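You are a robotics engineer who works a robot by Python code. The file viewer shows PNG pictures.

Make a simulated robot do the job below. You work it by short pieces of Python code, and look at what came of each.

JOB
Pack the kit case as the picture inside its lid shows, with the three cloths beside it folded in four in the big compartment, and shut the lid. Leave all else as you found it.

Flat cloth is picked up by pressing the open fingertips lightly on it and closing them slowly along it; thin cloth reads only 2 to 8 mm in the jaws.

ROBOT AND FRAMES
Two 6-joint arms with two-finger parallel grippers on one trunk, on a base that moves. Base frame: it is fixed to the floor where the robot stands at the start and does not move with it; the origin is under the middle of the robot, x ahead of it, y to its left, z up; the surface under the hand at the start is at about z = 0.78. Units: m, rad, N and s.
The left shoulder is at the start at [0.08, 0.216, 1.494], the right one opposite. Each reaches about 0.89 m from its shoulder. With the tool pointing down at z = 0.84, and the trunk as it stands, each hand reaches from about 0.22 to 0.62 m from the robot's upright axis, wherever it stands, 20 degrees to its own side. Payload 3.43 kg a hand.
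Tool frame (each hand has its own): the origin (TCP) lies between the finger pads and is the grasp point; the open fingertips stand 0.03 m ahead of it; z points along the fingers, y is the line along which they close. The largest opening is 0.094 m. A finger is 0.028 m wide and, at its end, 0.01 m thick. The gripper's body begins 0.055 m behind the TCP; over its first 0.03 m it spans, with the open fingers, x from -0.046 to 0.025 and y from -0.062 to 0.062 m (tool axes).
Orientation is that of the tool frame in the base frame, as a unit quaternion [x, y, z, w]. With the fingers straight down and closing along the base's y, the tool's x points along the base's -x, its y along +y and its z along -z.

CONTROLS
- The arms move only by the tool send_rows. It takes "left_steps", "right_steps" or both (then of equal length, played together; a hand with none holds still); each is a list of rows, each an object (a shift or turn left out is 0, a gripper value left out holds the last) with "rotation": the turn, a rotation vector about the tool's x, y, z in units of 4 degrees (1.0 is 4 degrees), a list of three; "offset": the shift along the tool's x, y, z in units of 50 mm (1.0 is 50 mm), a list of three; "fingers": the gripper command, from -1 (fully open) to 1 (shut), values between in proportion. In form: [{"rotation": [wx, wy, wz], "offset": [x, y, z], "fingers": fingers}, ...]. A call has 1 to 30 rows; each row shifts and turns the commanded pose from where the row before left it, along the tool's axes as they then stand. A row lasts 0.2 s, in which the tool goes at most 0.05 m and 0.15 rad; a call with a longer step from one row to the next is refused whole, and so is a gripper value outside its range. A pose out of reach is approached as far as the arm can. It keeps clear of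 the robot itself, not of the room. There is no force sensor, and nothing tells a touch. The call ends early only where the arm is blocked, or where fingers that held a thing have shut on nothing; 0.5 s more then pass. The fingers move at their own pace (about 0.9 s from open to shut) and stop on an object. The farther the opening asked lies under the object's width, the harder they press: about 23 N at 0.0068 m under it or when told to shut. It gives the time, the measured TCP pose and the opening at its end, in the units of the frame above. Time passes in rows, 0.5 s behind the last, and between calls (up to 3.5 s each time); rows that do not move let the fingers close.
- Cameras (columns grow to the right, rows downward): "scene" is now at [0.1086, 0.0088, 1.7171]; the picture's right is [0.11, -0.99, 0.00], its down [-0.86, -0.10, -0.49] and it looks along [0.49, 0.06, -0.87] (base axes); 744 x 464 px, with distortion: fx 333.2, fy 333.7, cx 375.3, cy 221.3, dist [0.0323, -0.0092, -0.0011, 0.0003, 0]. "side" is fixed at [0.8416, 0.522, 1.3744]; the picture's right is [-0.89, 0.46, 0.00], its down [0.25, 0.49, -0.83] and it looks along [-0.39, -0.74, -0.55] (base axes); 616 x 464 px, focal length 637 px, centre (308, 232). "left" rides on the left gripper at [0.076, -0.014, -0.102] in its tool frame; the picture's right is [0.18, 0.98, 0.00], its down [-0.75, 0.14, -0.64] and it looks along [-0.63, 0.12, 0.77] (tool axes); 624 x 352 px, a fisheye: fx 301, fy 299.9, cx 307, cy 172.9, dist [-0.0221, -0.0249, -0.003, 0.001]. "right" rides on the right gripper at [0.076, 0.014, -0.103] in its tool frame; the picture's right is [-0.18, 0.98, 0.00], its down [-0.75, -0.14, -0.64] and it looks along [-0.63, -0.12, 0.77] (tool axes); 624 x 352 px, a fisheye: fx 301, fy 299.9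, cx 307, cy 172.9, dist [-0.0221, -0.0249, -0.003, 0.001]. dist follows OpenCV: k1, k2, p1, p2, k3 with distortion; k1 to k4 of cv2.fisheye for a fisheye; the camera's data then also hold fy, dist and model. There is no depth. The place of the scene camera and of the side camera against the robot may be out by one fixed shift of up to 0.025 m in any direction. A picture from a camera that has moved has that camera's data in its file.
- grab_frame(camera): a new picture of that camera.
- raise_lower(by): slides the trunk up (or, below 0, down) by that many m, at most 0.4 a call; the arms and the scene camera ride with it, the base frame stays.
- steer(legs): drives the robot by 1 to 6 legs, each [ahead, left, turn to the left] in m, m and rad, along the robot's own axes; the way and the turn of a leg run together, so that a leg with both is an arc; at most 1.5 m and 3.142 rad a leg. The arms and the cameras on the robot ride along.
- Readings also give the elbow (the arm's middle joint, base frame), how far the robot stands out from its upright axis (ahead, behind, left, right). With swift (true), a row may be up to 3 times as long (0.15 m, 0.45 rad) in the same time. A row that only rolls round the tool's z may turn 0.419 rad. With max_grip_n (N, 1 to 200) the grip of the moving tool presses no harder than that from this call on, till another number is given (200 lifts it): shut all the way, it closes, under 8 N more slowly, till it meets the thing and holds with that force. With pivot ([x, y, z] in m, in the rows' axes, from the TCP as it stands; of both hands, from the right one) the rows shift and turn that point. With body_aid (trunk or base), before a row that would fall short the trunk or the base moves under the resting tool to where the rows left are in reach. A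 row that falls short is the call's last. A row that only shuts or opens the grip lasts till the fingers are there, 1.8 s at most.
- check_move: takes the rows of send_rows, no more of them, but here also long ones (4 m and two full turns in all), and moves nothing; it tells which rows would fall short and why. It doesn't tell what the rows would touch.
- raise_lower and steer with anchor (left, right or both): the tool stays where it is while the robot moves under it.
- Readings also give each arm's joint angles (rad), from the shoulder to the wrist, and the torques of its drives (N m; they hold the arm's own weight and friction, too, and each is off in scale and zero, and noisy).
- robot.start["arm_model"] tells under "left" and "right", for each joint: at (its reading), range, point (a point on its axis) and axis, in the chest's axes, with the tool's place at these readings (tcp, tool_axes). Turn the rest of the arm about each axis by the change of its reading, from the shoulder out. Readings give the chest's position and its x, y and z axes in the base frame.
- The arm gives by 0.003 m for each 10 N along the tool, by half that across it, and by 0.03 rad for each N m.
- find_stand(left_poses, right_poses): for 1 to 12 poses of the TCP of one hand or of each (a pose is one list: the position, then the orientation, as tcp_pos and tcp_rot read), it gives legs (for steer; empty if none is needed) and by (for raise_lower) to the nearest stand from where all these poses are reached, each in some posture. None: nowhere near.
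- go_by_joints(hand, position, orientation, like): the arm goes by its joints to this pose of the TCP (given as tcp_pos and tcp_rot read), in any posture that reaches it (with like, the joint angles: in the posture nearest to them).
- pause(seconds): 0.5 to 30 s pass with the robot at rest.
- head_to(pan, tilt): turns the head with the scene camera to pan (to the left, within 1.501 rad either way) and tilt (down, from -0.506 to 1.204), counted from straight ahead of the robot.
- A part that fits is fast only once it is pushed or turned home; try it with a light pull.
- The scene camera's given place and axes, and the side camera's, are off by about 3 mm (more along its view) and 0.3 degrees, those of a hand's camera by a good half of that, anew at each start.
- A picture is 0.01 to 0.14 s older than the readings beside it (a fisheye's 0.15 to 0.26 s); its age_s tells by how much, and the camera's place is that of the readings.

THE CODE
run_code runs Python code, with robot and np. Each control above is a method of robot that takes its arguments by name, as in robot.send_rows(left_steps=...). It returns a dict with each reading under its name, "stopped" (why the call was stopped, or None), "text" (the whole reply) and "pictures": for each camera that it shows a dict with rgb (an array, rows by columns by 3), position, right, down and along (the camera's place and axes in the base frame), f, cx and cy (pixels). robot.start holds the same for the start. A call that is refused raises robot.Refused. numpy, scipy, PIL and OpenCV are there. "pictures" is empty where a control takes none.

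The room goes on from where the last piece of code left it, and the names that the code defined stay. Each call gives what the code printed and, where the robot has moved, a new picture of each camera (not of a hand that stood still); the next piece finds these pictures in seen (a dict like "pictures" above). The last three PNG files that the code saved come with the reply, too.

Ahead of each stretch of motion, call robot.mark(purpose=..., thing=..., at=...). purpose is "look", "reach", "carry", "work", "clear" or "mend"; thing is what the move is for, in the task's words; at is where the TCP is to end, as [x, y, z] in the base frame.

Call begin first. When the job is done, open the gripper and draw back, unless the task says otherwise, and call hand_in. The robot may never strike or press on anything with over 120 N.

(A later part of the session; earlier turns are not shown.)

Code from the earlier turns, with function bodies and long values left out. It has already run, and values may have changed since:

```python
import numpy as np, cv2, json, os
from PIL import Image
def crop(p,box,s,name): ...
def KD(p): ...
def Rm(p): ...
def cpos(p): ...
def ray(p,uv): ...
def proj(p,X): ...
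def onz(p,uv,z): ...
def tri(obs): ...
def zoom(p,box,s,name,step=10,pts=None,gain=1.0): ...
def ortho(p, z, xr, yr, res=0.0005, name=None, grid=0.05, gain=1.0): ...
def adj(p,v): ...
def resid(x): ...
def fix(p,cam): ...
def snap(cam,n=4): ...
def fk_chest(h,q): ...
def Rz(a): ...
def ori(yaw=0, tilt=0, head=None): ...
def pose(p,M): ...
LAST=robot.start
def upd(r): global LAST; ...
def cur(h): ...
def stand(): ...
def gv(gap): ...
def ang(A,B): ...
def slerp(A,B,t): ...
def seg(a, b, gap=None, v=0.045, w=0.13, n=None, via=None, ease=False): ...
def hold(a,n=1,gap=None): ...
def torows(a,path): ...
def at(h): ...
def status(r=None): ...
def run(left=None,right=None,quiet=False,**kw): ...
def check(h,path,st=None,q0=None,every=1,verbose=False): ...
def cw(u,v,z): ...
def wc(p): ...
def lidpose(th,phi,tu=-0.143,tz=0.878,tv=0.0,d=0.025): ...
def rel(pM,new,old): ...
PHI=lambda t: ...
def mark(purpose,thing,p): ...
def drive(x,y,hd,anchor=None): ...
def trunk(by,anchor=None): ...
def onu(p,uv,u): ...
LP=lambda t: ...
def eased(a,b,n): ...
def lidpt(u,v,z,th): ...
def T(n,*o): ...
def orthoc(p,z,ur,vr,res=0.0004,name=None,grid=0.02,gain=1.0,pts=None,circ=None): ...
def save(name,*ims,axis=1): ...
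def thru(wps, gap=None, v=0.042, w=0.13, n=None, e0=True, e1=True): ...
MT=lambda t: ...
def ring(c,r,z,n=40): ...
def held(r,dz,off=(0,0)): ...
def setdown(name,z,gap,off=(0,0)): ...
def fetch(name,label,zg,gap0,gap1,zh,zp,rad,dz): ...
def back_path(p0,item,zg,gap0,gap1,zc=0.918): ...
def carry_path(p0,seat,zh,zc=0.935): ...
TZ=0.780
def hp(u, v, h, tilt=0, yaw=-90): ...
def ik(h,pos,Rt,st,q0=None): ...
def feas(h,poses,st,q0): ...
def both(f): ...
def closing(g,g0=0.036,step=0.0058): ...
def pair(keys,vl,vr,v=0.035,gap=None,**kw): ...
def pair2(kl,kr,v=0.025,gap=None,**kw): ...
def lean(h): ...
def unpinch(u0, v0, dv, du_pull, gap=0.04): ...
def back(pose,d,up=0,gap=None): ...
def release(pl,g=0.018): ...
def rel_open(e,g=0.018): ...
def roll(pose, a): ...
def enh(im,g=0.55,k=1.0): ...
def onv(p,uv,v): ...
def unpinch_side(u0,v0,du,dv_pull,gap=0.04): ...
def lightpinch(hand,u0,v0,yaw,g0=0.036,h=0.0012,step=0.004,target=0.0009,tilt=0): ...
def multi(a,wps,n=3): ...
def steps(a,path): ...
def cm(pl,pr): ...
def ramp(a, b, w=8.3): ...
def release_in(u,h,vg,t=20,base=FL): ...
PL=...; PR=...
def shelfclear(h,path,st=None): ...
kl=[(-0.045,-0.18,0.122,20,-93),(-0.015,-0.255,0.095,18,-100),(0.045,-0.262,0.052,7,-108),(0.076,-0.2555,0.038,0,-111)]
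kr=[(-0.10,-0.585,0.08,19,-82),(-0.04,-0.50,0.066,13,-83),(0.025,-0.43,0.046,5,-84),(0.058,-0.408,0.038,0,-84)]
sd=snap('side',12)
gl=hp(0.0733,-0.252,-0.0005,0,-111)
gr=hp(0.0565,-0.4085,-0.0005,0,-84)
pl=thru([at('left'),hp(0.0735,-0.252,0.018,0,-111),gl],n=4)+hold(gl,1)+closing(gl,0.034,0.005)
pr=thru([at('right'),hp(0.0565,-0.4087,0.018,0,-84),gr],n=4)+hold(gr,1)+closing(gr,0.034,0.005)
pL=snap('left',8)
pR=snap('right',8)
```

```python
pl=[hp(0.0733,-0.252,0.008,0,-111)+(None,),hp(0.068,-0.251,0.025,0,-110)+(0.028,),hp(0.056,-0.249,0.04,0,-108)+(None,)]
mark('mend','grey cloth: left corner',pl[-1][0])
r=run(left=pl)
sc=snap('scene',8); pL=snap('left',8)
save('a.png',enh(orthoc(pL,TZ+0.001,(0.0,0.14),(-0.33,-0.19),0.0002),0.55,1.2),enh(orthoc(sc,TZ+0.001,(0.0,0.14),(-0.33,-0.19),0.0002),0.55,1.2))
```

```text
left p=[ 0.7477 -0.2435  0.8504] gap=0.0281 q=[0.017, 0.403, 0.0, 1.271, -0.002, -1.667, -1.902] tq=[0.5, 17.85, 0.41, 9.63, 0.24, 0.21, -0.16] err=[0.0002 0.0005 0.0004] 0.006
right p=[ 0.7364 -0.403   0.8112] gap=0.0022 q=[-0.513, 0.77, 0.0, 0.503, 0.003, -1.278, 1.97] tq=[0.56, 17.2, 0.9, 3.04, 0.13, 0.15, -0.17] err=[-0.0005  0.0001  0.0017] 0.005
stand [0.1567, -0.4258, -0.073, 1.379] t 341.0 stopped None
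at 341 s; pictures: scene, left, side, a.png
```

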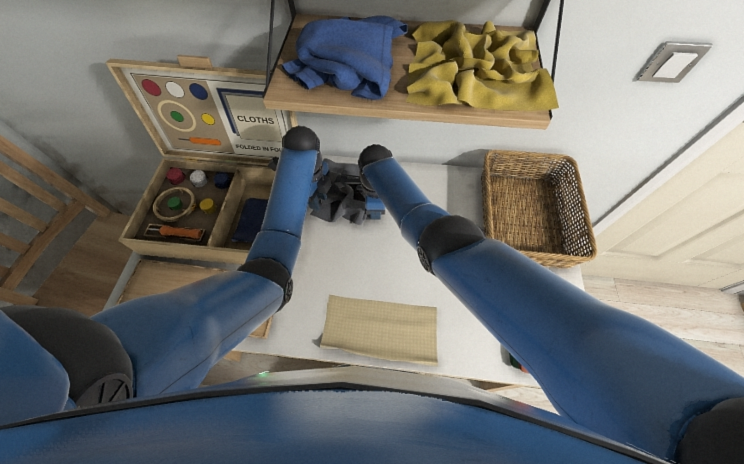

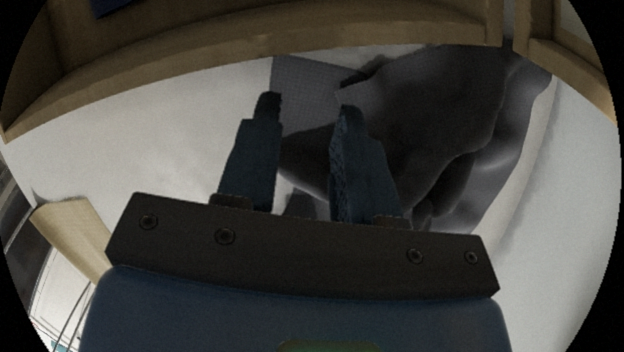

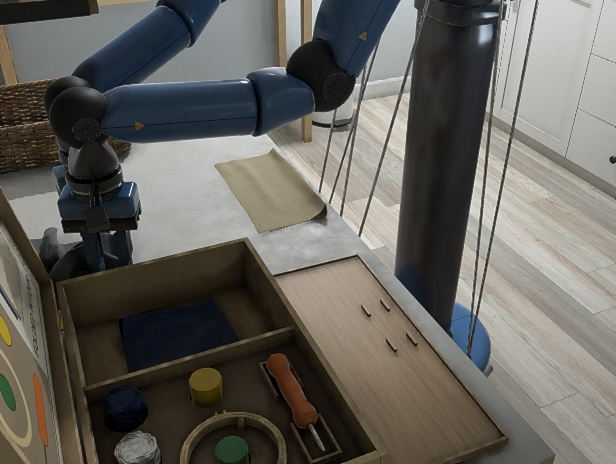

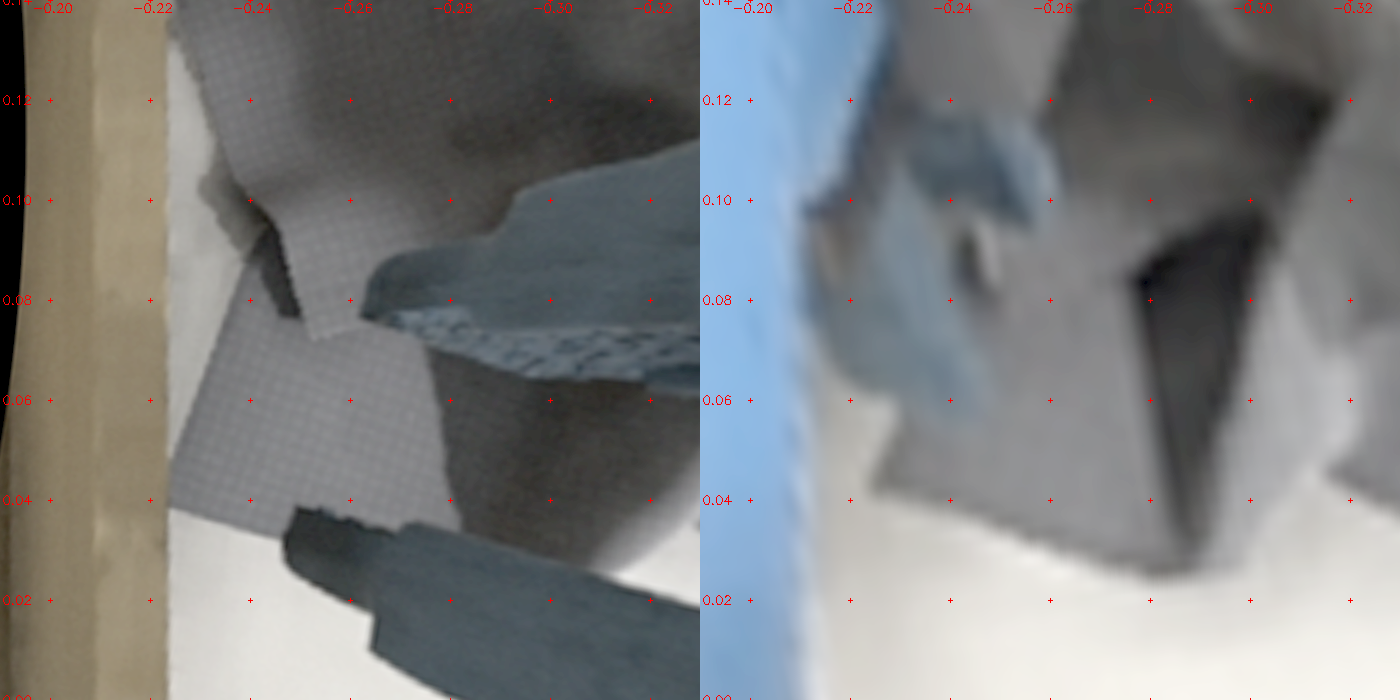

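```python
H=lambda u,v,h,g=None,y=-102: hp(u,v,h,0,y)+(g,)
pl=[H(0.053,-0.247,0.025,0.004,-105),H(0.0514,-0.2465,0.010),H(0.0514,-0.2465,0.002),H(0.0514,-0.2465,0.0),H(0.0514,-0.2465,0.0),H(0.045,-0.2475,0.0),H(0.034,-0.2495,0.0),H(0.022,-0.252,0.0),H(0.013,-0.254,0.0),H(0.012,-0.254,0.0),H(0.012,-0.254,0.012),H(0.016,-0.256,0.03,0.034),H(0.02,-0.258,0.04)]
mark('mend','grey cloth: draw the left corner out',pl[9][0])
if cm(pl,hold(at('right'),len(pl))): r=run(left=pl)
sc=snap('scene',8); pL=snap('left',8)
save('a.png',enh(orthoc(pL,TZ+0.001,(-0.03,0.11),(-0.33,-0.19),0.0002),0.55,1.2),enh(orthoc(sc,TZ+0.001,(-0.03,0.11),(-0.33,-0.19),0.0002),0.55,1.2))
```

```text
every row is in reach
left p=[ 0.7112 -0.2501  0.8506] gap=0.0340 q=[-0.002, 0.293, 0.0, 1.433, -0.002, -1.721, -1.775] tq=[1.64, 14.92, 0.99, 10.23, 0.24, 0.34, -0.11] err=[0.0002 0.0004 0.0006] 0.007
right p=[ 0.7363 -0.403   0.8112] gap=0.0022 q=[-0.513, 0.77, 0.0, 0.503, 0.003, -1.276, 1.97] tq=[0.38, 17.45, 0.84, 2.97, 0.1, 0.12, -0.18] err=[-0.0006  0.0001  0.0017] 0.005
stand [0.1567, -0.4258, -0.073, 1.3789] t 344.2 stopped None
at 344 s; pictures: scene, left, side, a.png
```

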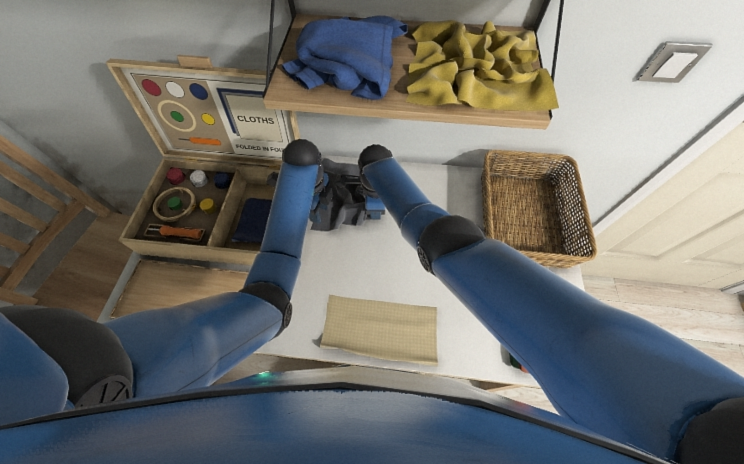

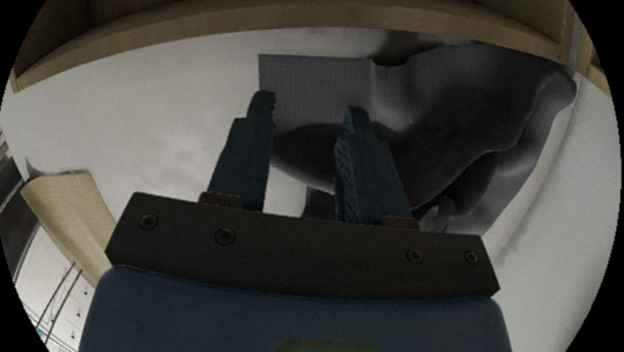

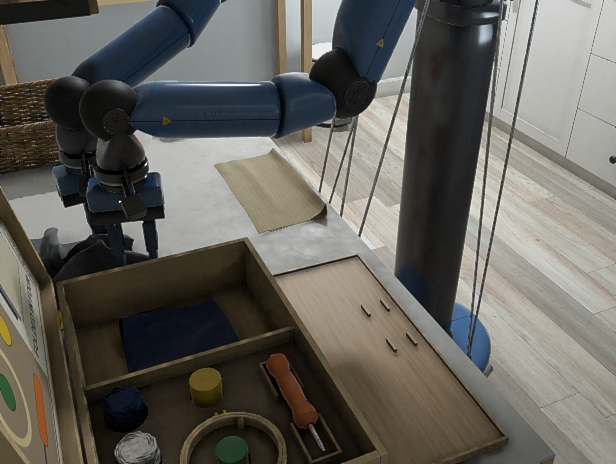

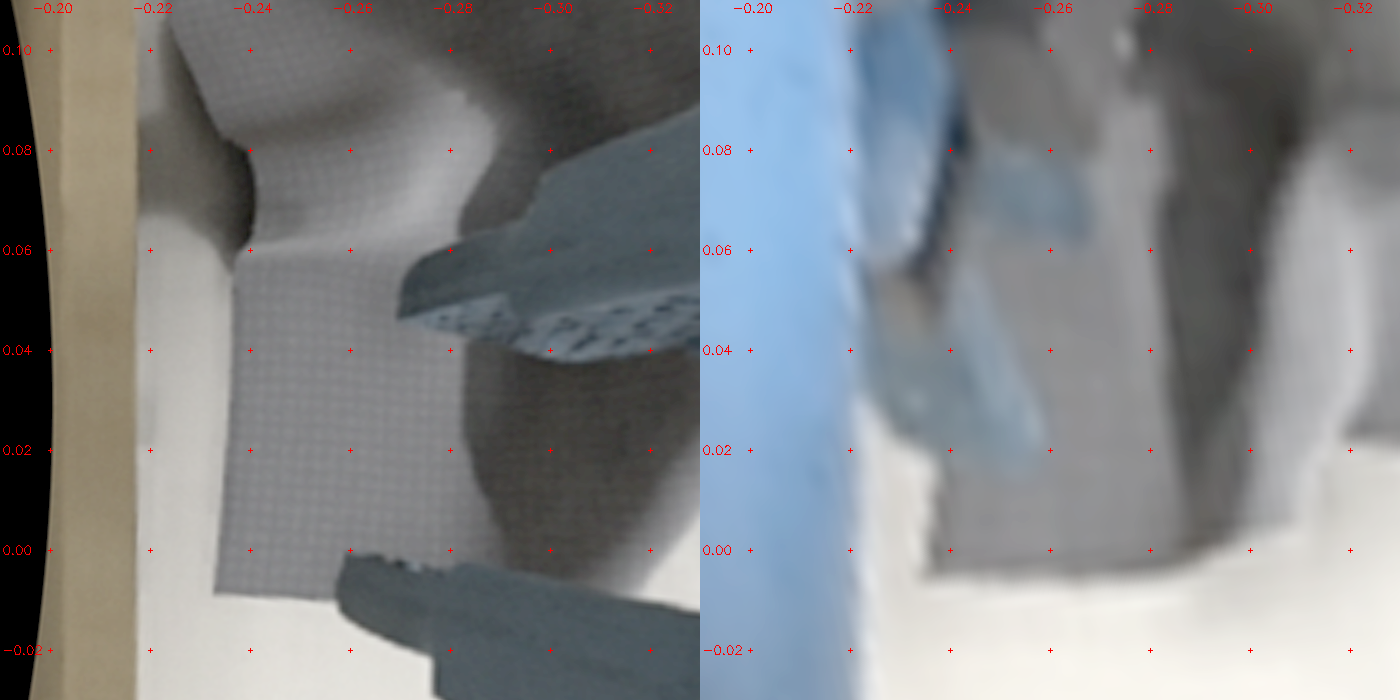

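```python
gl=hp(0.017,-0.250,-0.0005,0,-94)
pl=thru([at('left'),hp(0.0172,-0.2505,0.018,0,-95),gl],n=4)+hold(gl,1)+closing(gl,0.034,0.005)
mark('reach','grey cloth: left corner',gl[0])
r=run(left=pl)
kl=[(0.012,-0.256,0.04,8,-93),(0.0,-0.29,0.11,25,-91),(0.02,-0.335,0.185,42,-90),(0.07,-0.364,0.238,54,-90)]
kr=[(0.045,-0.425,0.035,10,-86),(0.01,-0.50,0.11,25,-89),(0.02,-0.562,0.185,42,-90),(0.07,-0.596,0.238,54,-90)]
pl,pr=pair2(kl,kr,v=0.038)
check('left',pl);check('right',pr); print(shelfclear('left',pl),shelfclear('right',pr))
if min(LAST['left_finger_gap'],LAST['right_finger_gap'])>0.0016 and cm(pl,pr) and min(shelfclear('left',pl)[0],shelfclear('right',pr)[0])>0.012:
    mark('work','grey cloth: hang it out flat',pl[-1][0])
    r=run(left=pl,right=pr)
sd=snap('side',8); sc=snap('scene',8); pR=snap('right',8); pL=snap('left',8)
Image.fromarray(enh(zoom(sc,(300,130,500,300),6,None),0.6,1.1)).save('c.png')
Image.fromarray(enh(zoom(sd,(0,0,240,275),4,None),0.6,1.1)).save('b.png')
```

```text
left p=[ 0.7088 -0.2418  0.8113] gap=0.0022 q=[0.017, 0.286, 0.0, 1.321, -0.002, -1.599, -1.651] tq=[0.45, 13.07, 0.44, 9.27, 0.17, 0.06, -0.03] err=[0.0003 0.0005 0.0018] 0.010
right p=[ 0.7363 -0.403   0.8112] gap=0.0022 q=[-0.513, 0.77, 0.0, 0.503, 0.003, -1.276, 1.97] tq=[0.55, 17.41, 0.74, 2.79, 0.07, 0.11, -0.16] err=[-0.0006  0.0001  0.0017] 0.005
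stand [0.1568, -0.4258, -0.073, 1.379] t 347.6 stopped None
left rows 11 worst 0.0000 qmin [-0.32 -0.05  0.    1.43 -0.28 -1.62 -1.64] qmax [ 0.01  0.24  0.    2.15  0.   -1.23 -1.28] elbow zmin 1.02 max dq 0.17
right rows 11 worst 0.0000 qmin [-0.54 -0.01  0.    0.82 -0.26 -1.54  1.82] qmax [-0.28  0.62  0.    2.13 -0.04 -1.22  2.05] elbow zmin 1.02 max dq 0.33
(np.float64(0.028), 10) (np.float64(0.028), 10)
every row is in reach
left p=[ 0.7292 -0.3579  1.0357] gap=0.0022 q=[-0.323, 0.035, 0.0, 2.098, -0.281, -1.227, -1.279] tq=[0.94, 11.04, 0.48, 10.35, -0.04, 1.22, -0.15] err=[-0.      0.0001  0.0001] 0.004
right p=[ 0.7142 -0.5899  1.0358] gap=0.0022 q=[-0.278, 0.031, 0.0, 2.107, -0.234, -1.227, 1.813] tq=[0.27, 9.24, 0.73, 5.27, -0.28, 0.95, -0.11] err=[ 0.0012 -0.0005  0.0002] 0.006
stand [0.1567, -0.4258, -0.073, 1.3789] t 350.5 stopped None
at 352 s; pictures: scene, right, left, side, c.png, b.png
```

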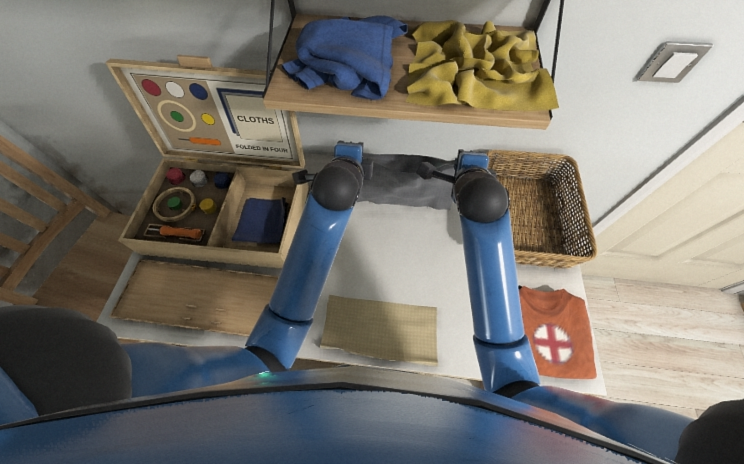

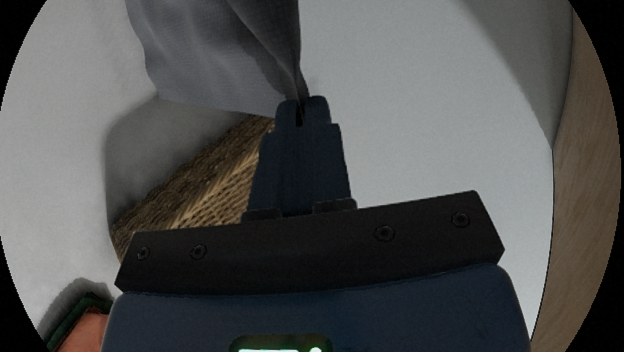

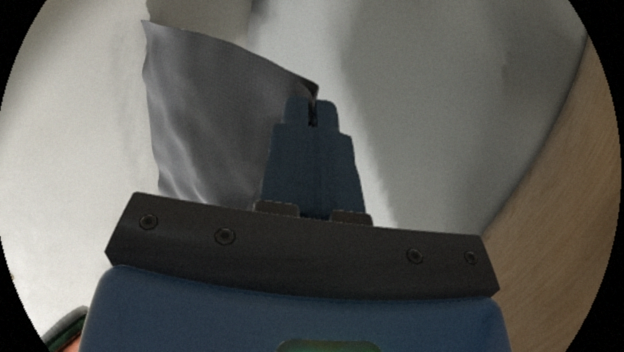

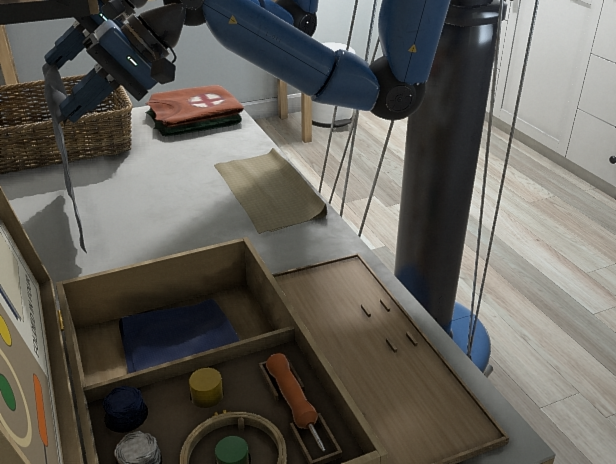

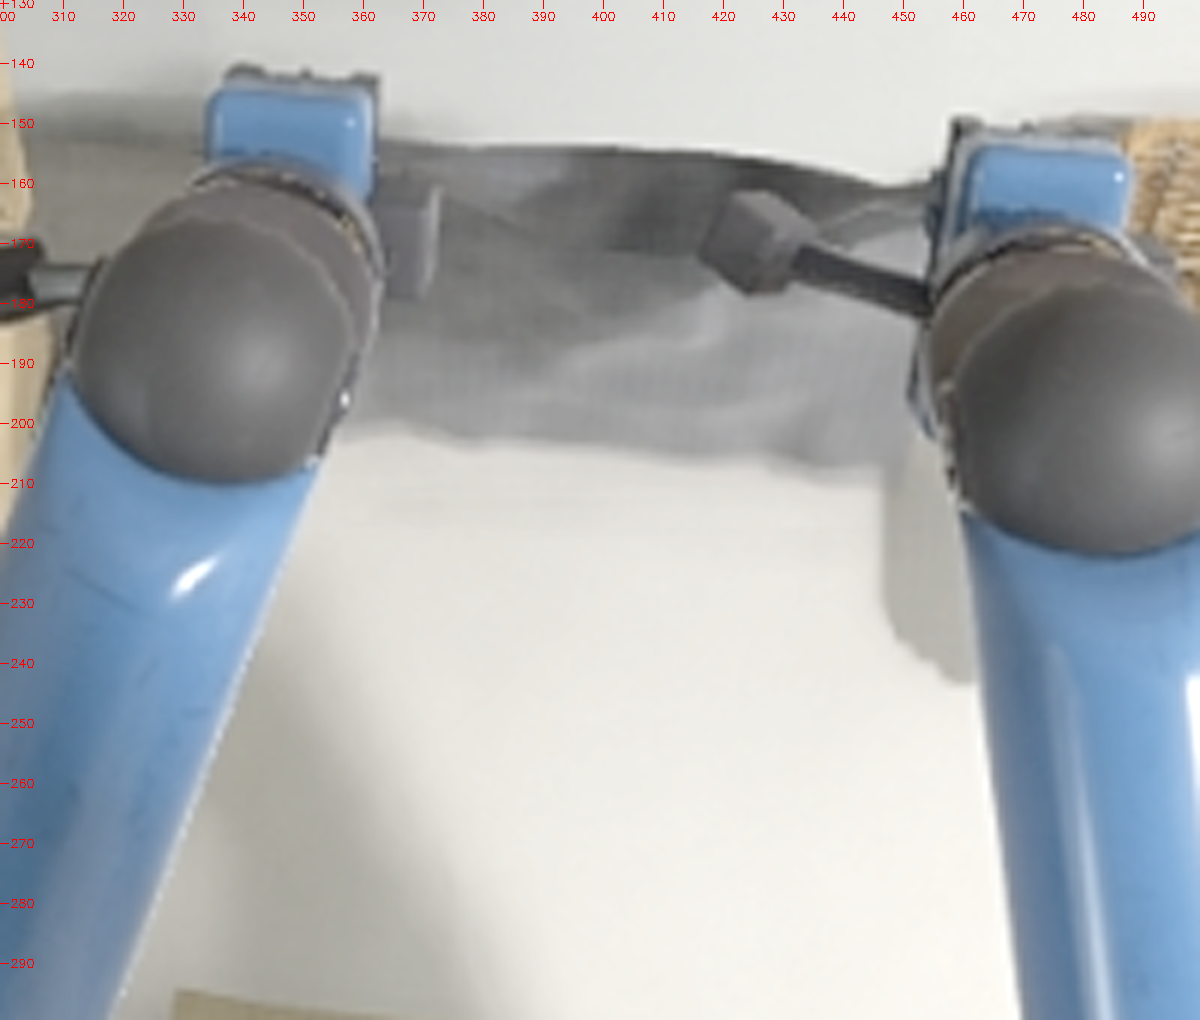

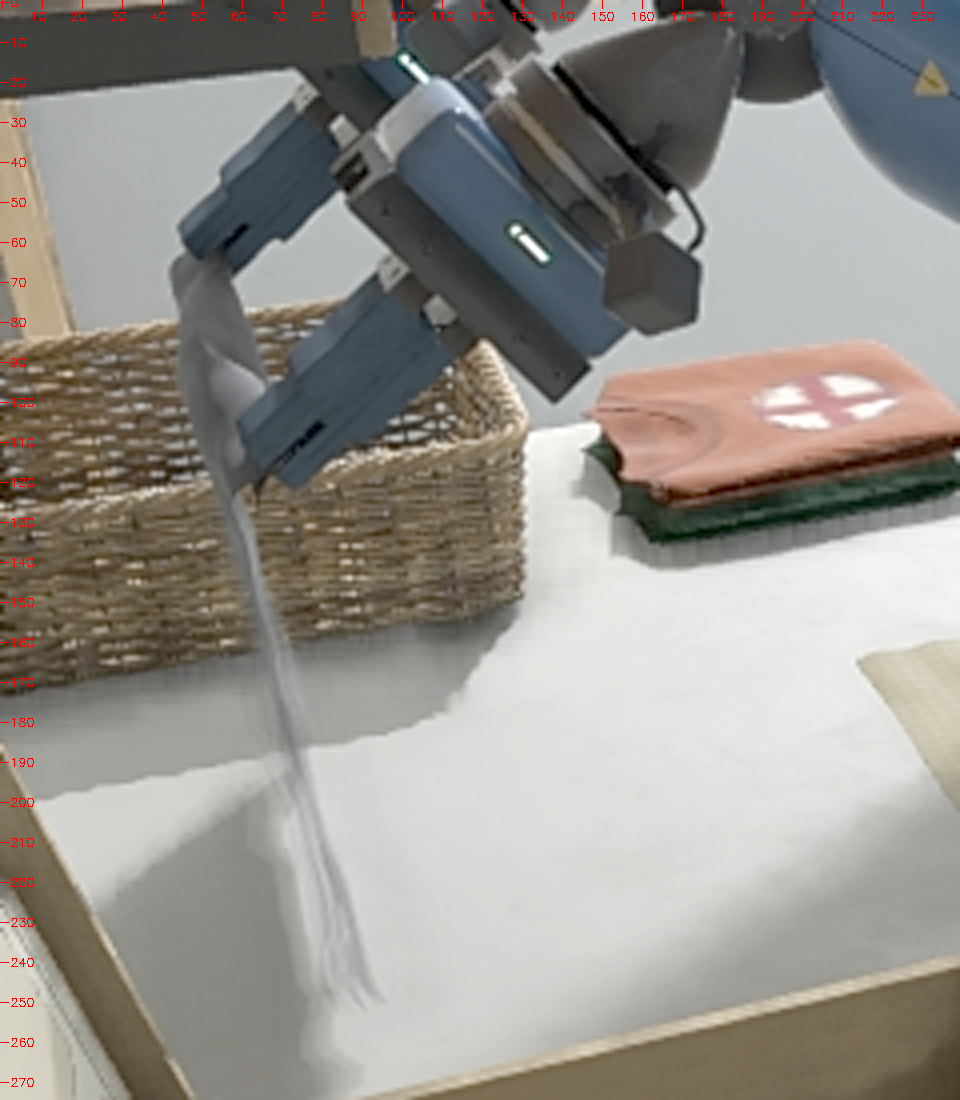

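```python
vl_,vr_=-0.364,-0.596
keys=[(0.080,0.226,54),(0.060,0.204,50),(0.006,0.148,37),(-0.062,0.08,18),(-0.112,0.028,3),(-0.12,0.02,0)]
pl,pr=pair(keys,vl_,vr_,v=0.028)
print(shelfclear('left',pl))
mark('work','grey cloth: lay it out flat',pl[-1][0])
r=run(left=pl,right=pr,quiet=True)
ul=unpinch(-0.12,vl_,0.002,0.016); ur=unpinch(-0.12,vr_,-0.002,0.016)
tl=thru([ul[-1][:2],hp(-0.09,-0.37,0.058,0,-90),hp(-0.04,-0.378,0.055,0,-90)],v=0.03,gap=0.036,e0=False)
tr=thru([ur[-1][:2],hp(-0.09,-0.59,0.058,0,-90),hp(-0.04,-0.582,0.055,0,-90)],n=len(tl),gap=0.036,e0=False)
mark('reach','grey cloth: centre line',tl[-1][0])
r=run(left=ul+tl,right=ur+tr)
sd=snap('side',8); sc=snap('scene',8); pR=snap('right',8); pL=snap('left',8)
B=((-0.22,0.14),(-0.66,-0.30))
save('c.png',enh(orthoc(pL,TZ+0.001,*B,0.0005,None,grid=0.02),0.7,1.1),enh(orthoc(pR,TZ+0.001,*B,0.0005,None,grid=0.02),0.7,1.1))
save('a.png',enh(orthoc(sc,TZ+0.001,*B,0.0005,None,grid=0.02),0.7,1.1),enh(orthoc(sd,TZ+0.001,*B,0.0005,None,grid=0.02),0.7,1.1))
```

```text
(np.float64(0.035), 0)
left p=[ 0.6427 -0.3655  0.8653] gap=0.0366 q=[-0.293, 0.178, 0.0, 1.639, -0.002, -1.813, -1.272] tq=[1.53, 13.13, 0.37, 11.05, 0.12, 0.36, -0.18] err=[-0.      0.0005  0.0003] 0.003
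right p=[ 0.6285 -0.57    0.8659] gap=0.0355 q=[-0.258, 0.176, 0.0, 1.644, 0.0, -1.827, 1.827] tq=[0.57, 12.18, 0.76, 4.22, 0.01, 0.12, -0.17] err=[ 0.     -0.0005  0.0009] 0.008
stand [0.1568, -0.4258, -0.073, 1.3789] t 358.8 stopped None
at 359 s; pictures: scene, right, left, side, c.png, a.png
```

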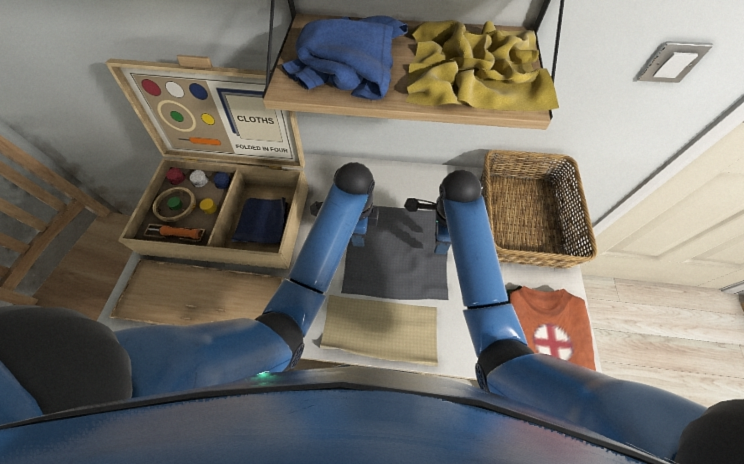

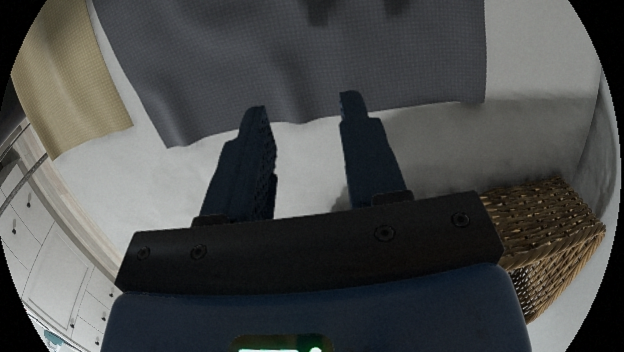

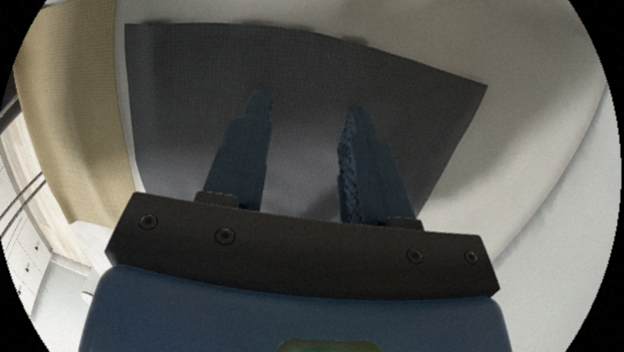

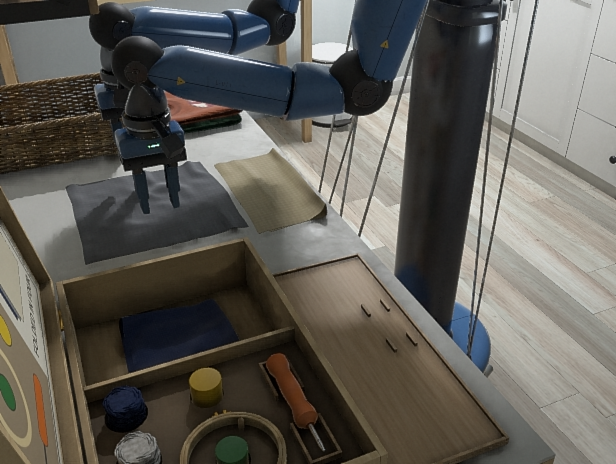

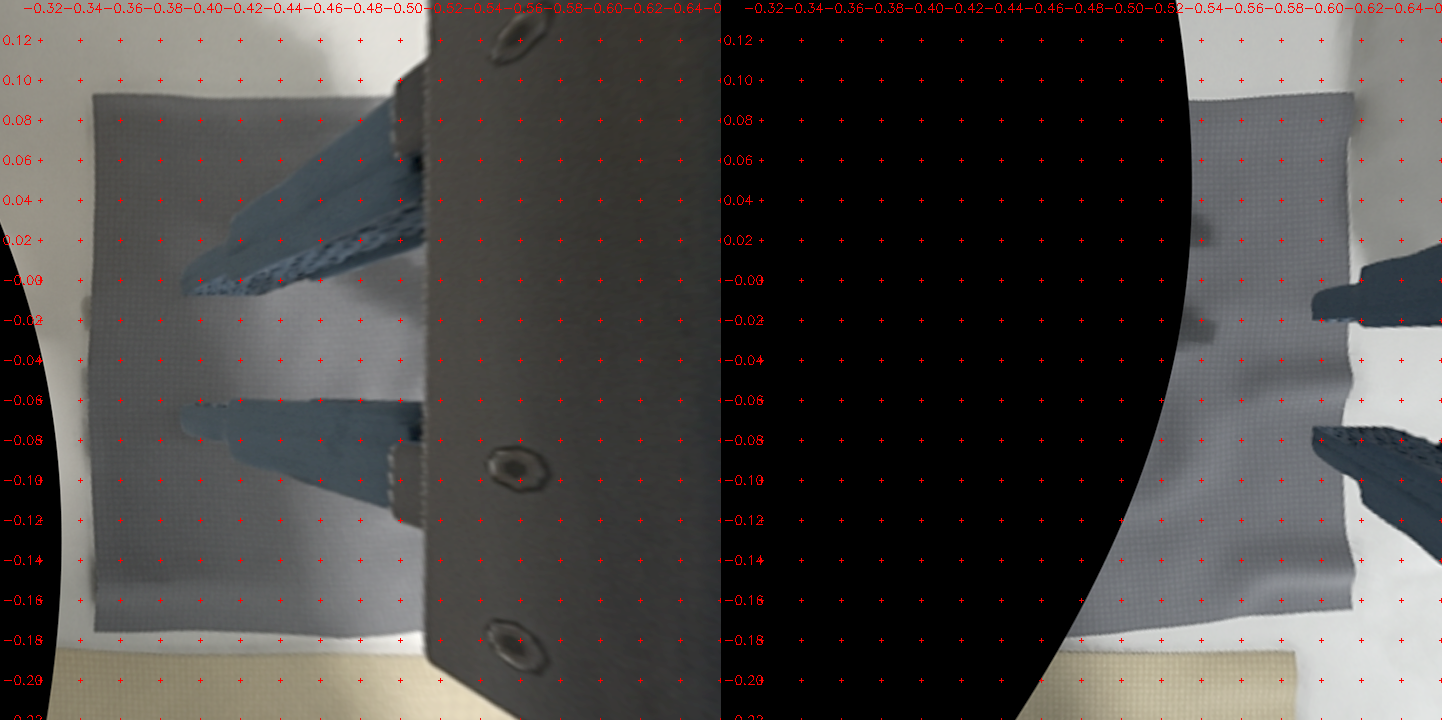

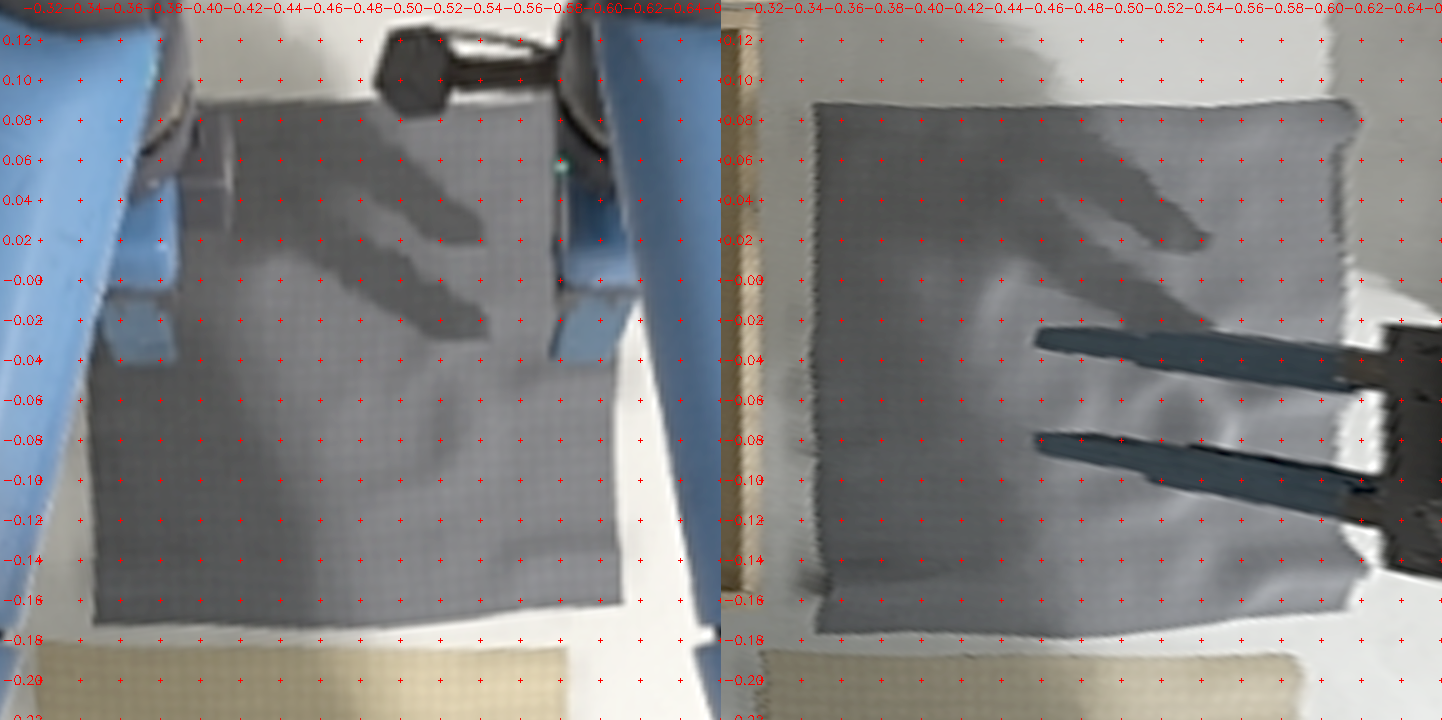

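```python
uL,vL,uR,vR=-0.041,-0.377,-0.0395,-0.582
gl=hp(uL,vL,-0.0005,0,-90); gr=hp(uR,vR,-0.0005,0,-90)
pl=thru([at('left'),hp(uL,vL,0.022,0,-90),gl],n=5)+hold(gl,1)+closing(gl,0.036,0.005)
pr=thru([at('right'),hp(uR,vR,0.022,0,-90),gr],n=5)+hold(gr,1)+closing(gr,0.036,0.005)
mark('reach','grey cloth: centre line',gl[0])
r=run(left=pl,right=pr)
if min(LAST['left_finger_gap'],LAST['right_finger_gap'])>0.0016:
    vl,vr=vL,vR
    pl,pr=pair([(-0.04,0.02,0),(-0.038,0.07,5),(-0.028,0.118,12),(-0.004,0.130,17)],vl,vr,v=0.028)
    mark('work','grey cloth: first fold',pl[-1][0])
    r=run(left=pl,right=pr)
sc=snap('scene'); sd=snap('side'); pL=snap('left'); pR=snap('right')
Image.fromarray(enh(zoom(sd,(60,60,220,280),5,None),0.6,1.1)).save('b.png')
```

```text
left p=[ 0.6419 -0.3643  0.8113] gap=0.0022 q=[-0.29, 0.169, 0.0, 1.48, -0.002, -1.646, -1.276] tq=[0.42, 11.48, 0.48, 8.56, 0.2, 0.47, -0.06] err=[0.0001 0.0006 0.0018] 0.006
right p=[ 0.6284 -0.5691  0.8115] gap=0.0022 q=[-0.26, 0.168, 0.0, 1.484, 0.0, -1.651, 1.831] tq=[0.65, 10.22, 0.77, 3.76, 0.05, 0.01, -0.15] err=[-0.0006  0.0004  0.002 ] 0.004
stand [0.1567, -0.4258, -0.073, 1.379] t 362.9 stopped None
left p=[ 0.6703 -0.3666  0.9389] gap=0.0022 q=[-0.316, 0.14, 0.0, 1.899, -0.096, -1.754, -1.281] tq=[-0.07, 13.04, 1.05, 10.29, -0.07, 0.63, -0.07] err=[0.0003 0.0003 0.0002] 0.003
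right p=[ 0.6562 -0.5716  0.9395] gap=0.0022 q=[-0.278, 0.134, 0.0, 1.908, -0.075, -1.758, 1.817] tq=[0.93, 11.21, 0.78, 4.85, -0.06, 0.32, -0.18] err=[ 0.0005 -0.0002  0.0008] 0.007
stand [0.1568, -0.4258, -0.073, 1.3789] t 364.8 stopped None
at 366 s; pictures: scene, right, left, side, b.png
```

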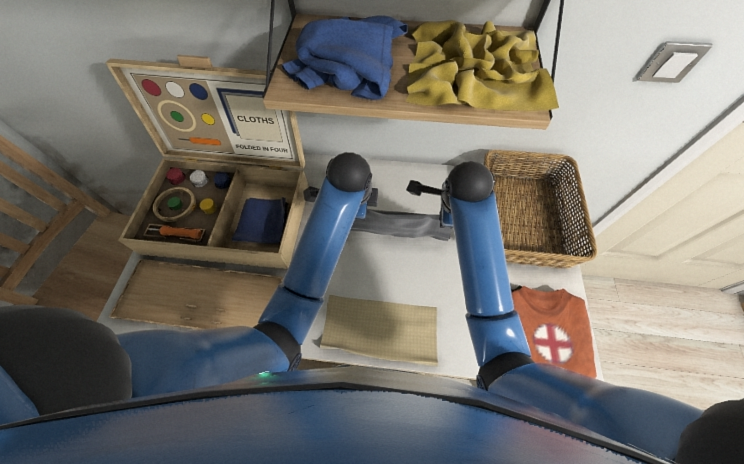

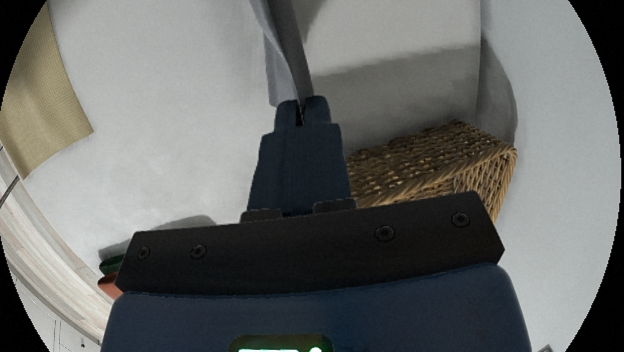

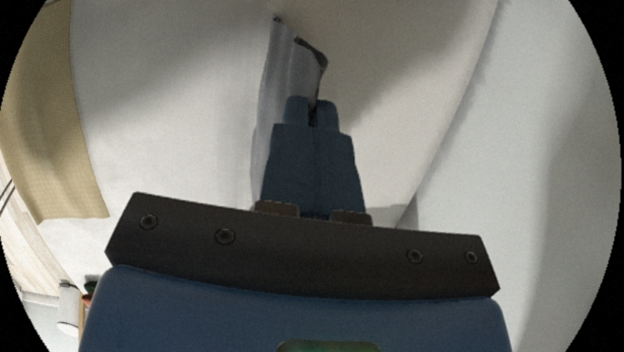

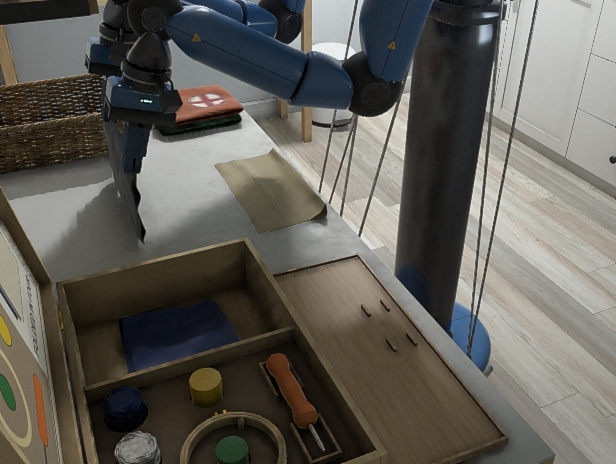

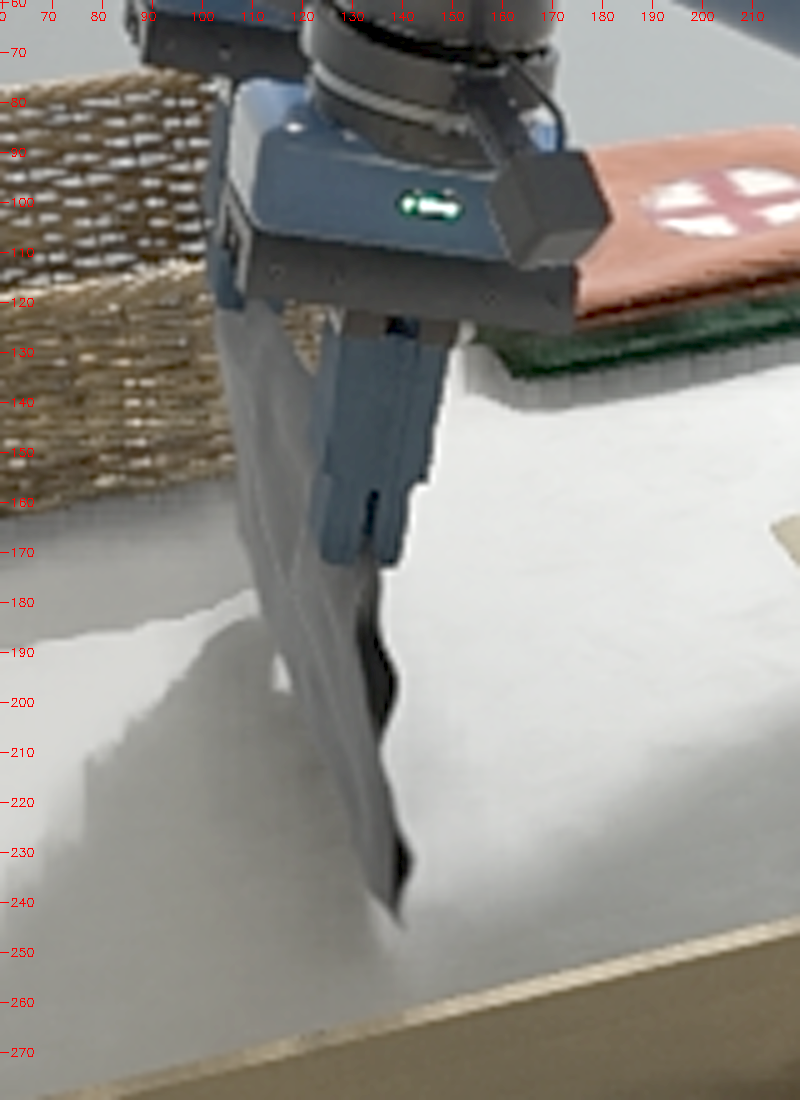

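```python
keys=[(-0.014,0.114,19),(-0.036,0.090,22),(-0.075,0.052,28),(-0.108,0.023,34),(-0.128,0.013,37)]
pl,pr=pair(keys,vl,vr,v=0.025)
eL,eR=pl[-1][:2],pr[-1][:2]
oL,oR=rel_open(eL),rel_open(eR)
vm=-0.4795
wl=[oL[-1][:2],back(eL,0.022)[:2],back(eL,0.04,0.012)[:2],hp(-0.10,-0.41,0.07,14,-130),hp(-0.062,vm,0.052,-10,-180)]
wr=[oR[-1][:2],back(eR,0.022)[:2],back(eR,0.04,0.012)[:2],hp(-0.165,-0.56,0.062,33,-50),hp(-0.147,vm-0.003,0.05,30,0)]
tl=thru(wl,v=0.03,w=0.14); tr=thru(wr,n=len(tl)+2,v=0.03,w=0.14)
tl=[(p,M,(min(0.08,0.02+0.008*(i-3)) if i>=4 else None)) for i,(p,M,g) in enumerate(tl)]
tr=[(p,M,(0.036 if i>=4 else None)) for i,(p,M,g) in enumerate(tr)]
ql=oL+tl; qr=oR+tr; ql+=hold(ql[-1],len(qr)-len(ql))
print(steps(eL,ql),steps(eR,qr),len(ql)); check('left',pl+ql); check('right',pr+qr); print(shelfclear('left',pl+ql))
if cm(pl+ql,pr+qr):
    mark('work','grey cloth: first fold',pl[-1][0])
    r=run(left=pl,right=pr,quiet=True)
    mark('reach','grey cloth: second fold',qr[-1][0])
    r=run(left=ql,right=qr)
sc=snap('scene',8); sd=snap('side',12); pL=snap('left',8); pR=snap('right',8)
save('b.png',enh(zoom(sd,(100,100,280,260),6,None),0.6,1.1))
B=((-0.18,0.02),(-0.64,-0.32))
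save('a.png',enh(orthoc(pL,TZ+0.002,*B,0.0003),0.6,1.1),enh(orthoc(pR,TZ+0.002,*B,0.0003),0.6,1.1),axis=0)
```

```text
(np.float64(0.0281), np.float64(0.136)) (np.float64(0.0212), np.float64(0.109)) 21
left rows 30 worst 0.0000 qmin [-0.69 -0.46  0.    1.39 -0.43 -1.88 -2.63] qmax [-0.33  0.34  0.    2.13  0.09 -1.02 -0.8 ] elbow zmin 1.01 max dq 0.21
right rows 30 worst 0.0000 qmin [-0.86 -0.49  0.    1.92 -0.4  -1.69  0.86] qmax [-0.29  0.08  0.    2.15 -0.09 -0.99  2.27] elbow zmin 1.01 max dq 0.11
(np.float64(0.07), 0)
every row is in reach
left p=[ 0.6189 -0.4651  0.8615] gap=0.0807 q=[-0.485, 0.335, 0.0, 1.396, 0.087, -1.881, -2.634] tq=[0.73, 15.47, 0.92, 10.04, 0.25, 0.13, -0.08] err=[ 0.     0.001 -0.   ] 0.006
right p=[ 0.5132 -0.4618  0.857 ] gap=0.0363 q=[-0.859, -0.236, 0.0, 1.976, -0.389, -1.395, 0.853] tq=[0.94, 4.94, 0.72, 5.14, -0.39, 0.49, -0.17] err=[-0.0005 -0.0001  0.001 ] 0.006
stand [0.1567, -0.4258, -0.073, 1.3789] t 373.0 stopped None
at 373 s; pictures: scene, right, left, side, b.png, a.png
```

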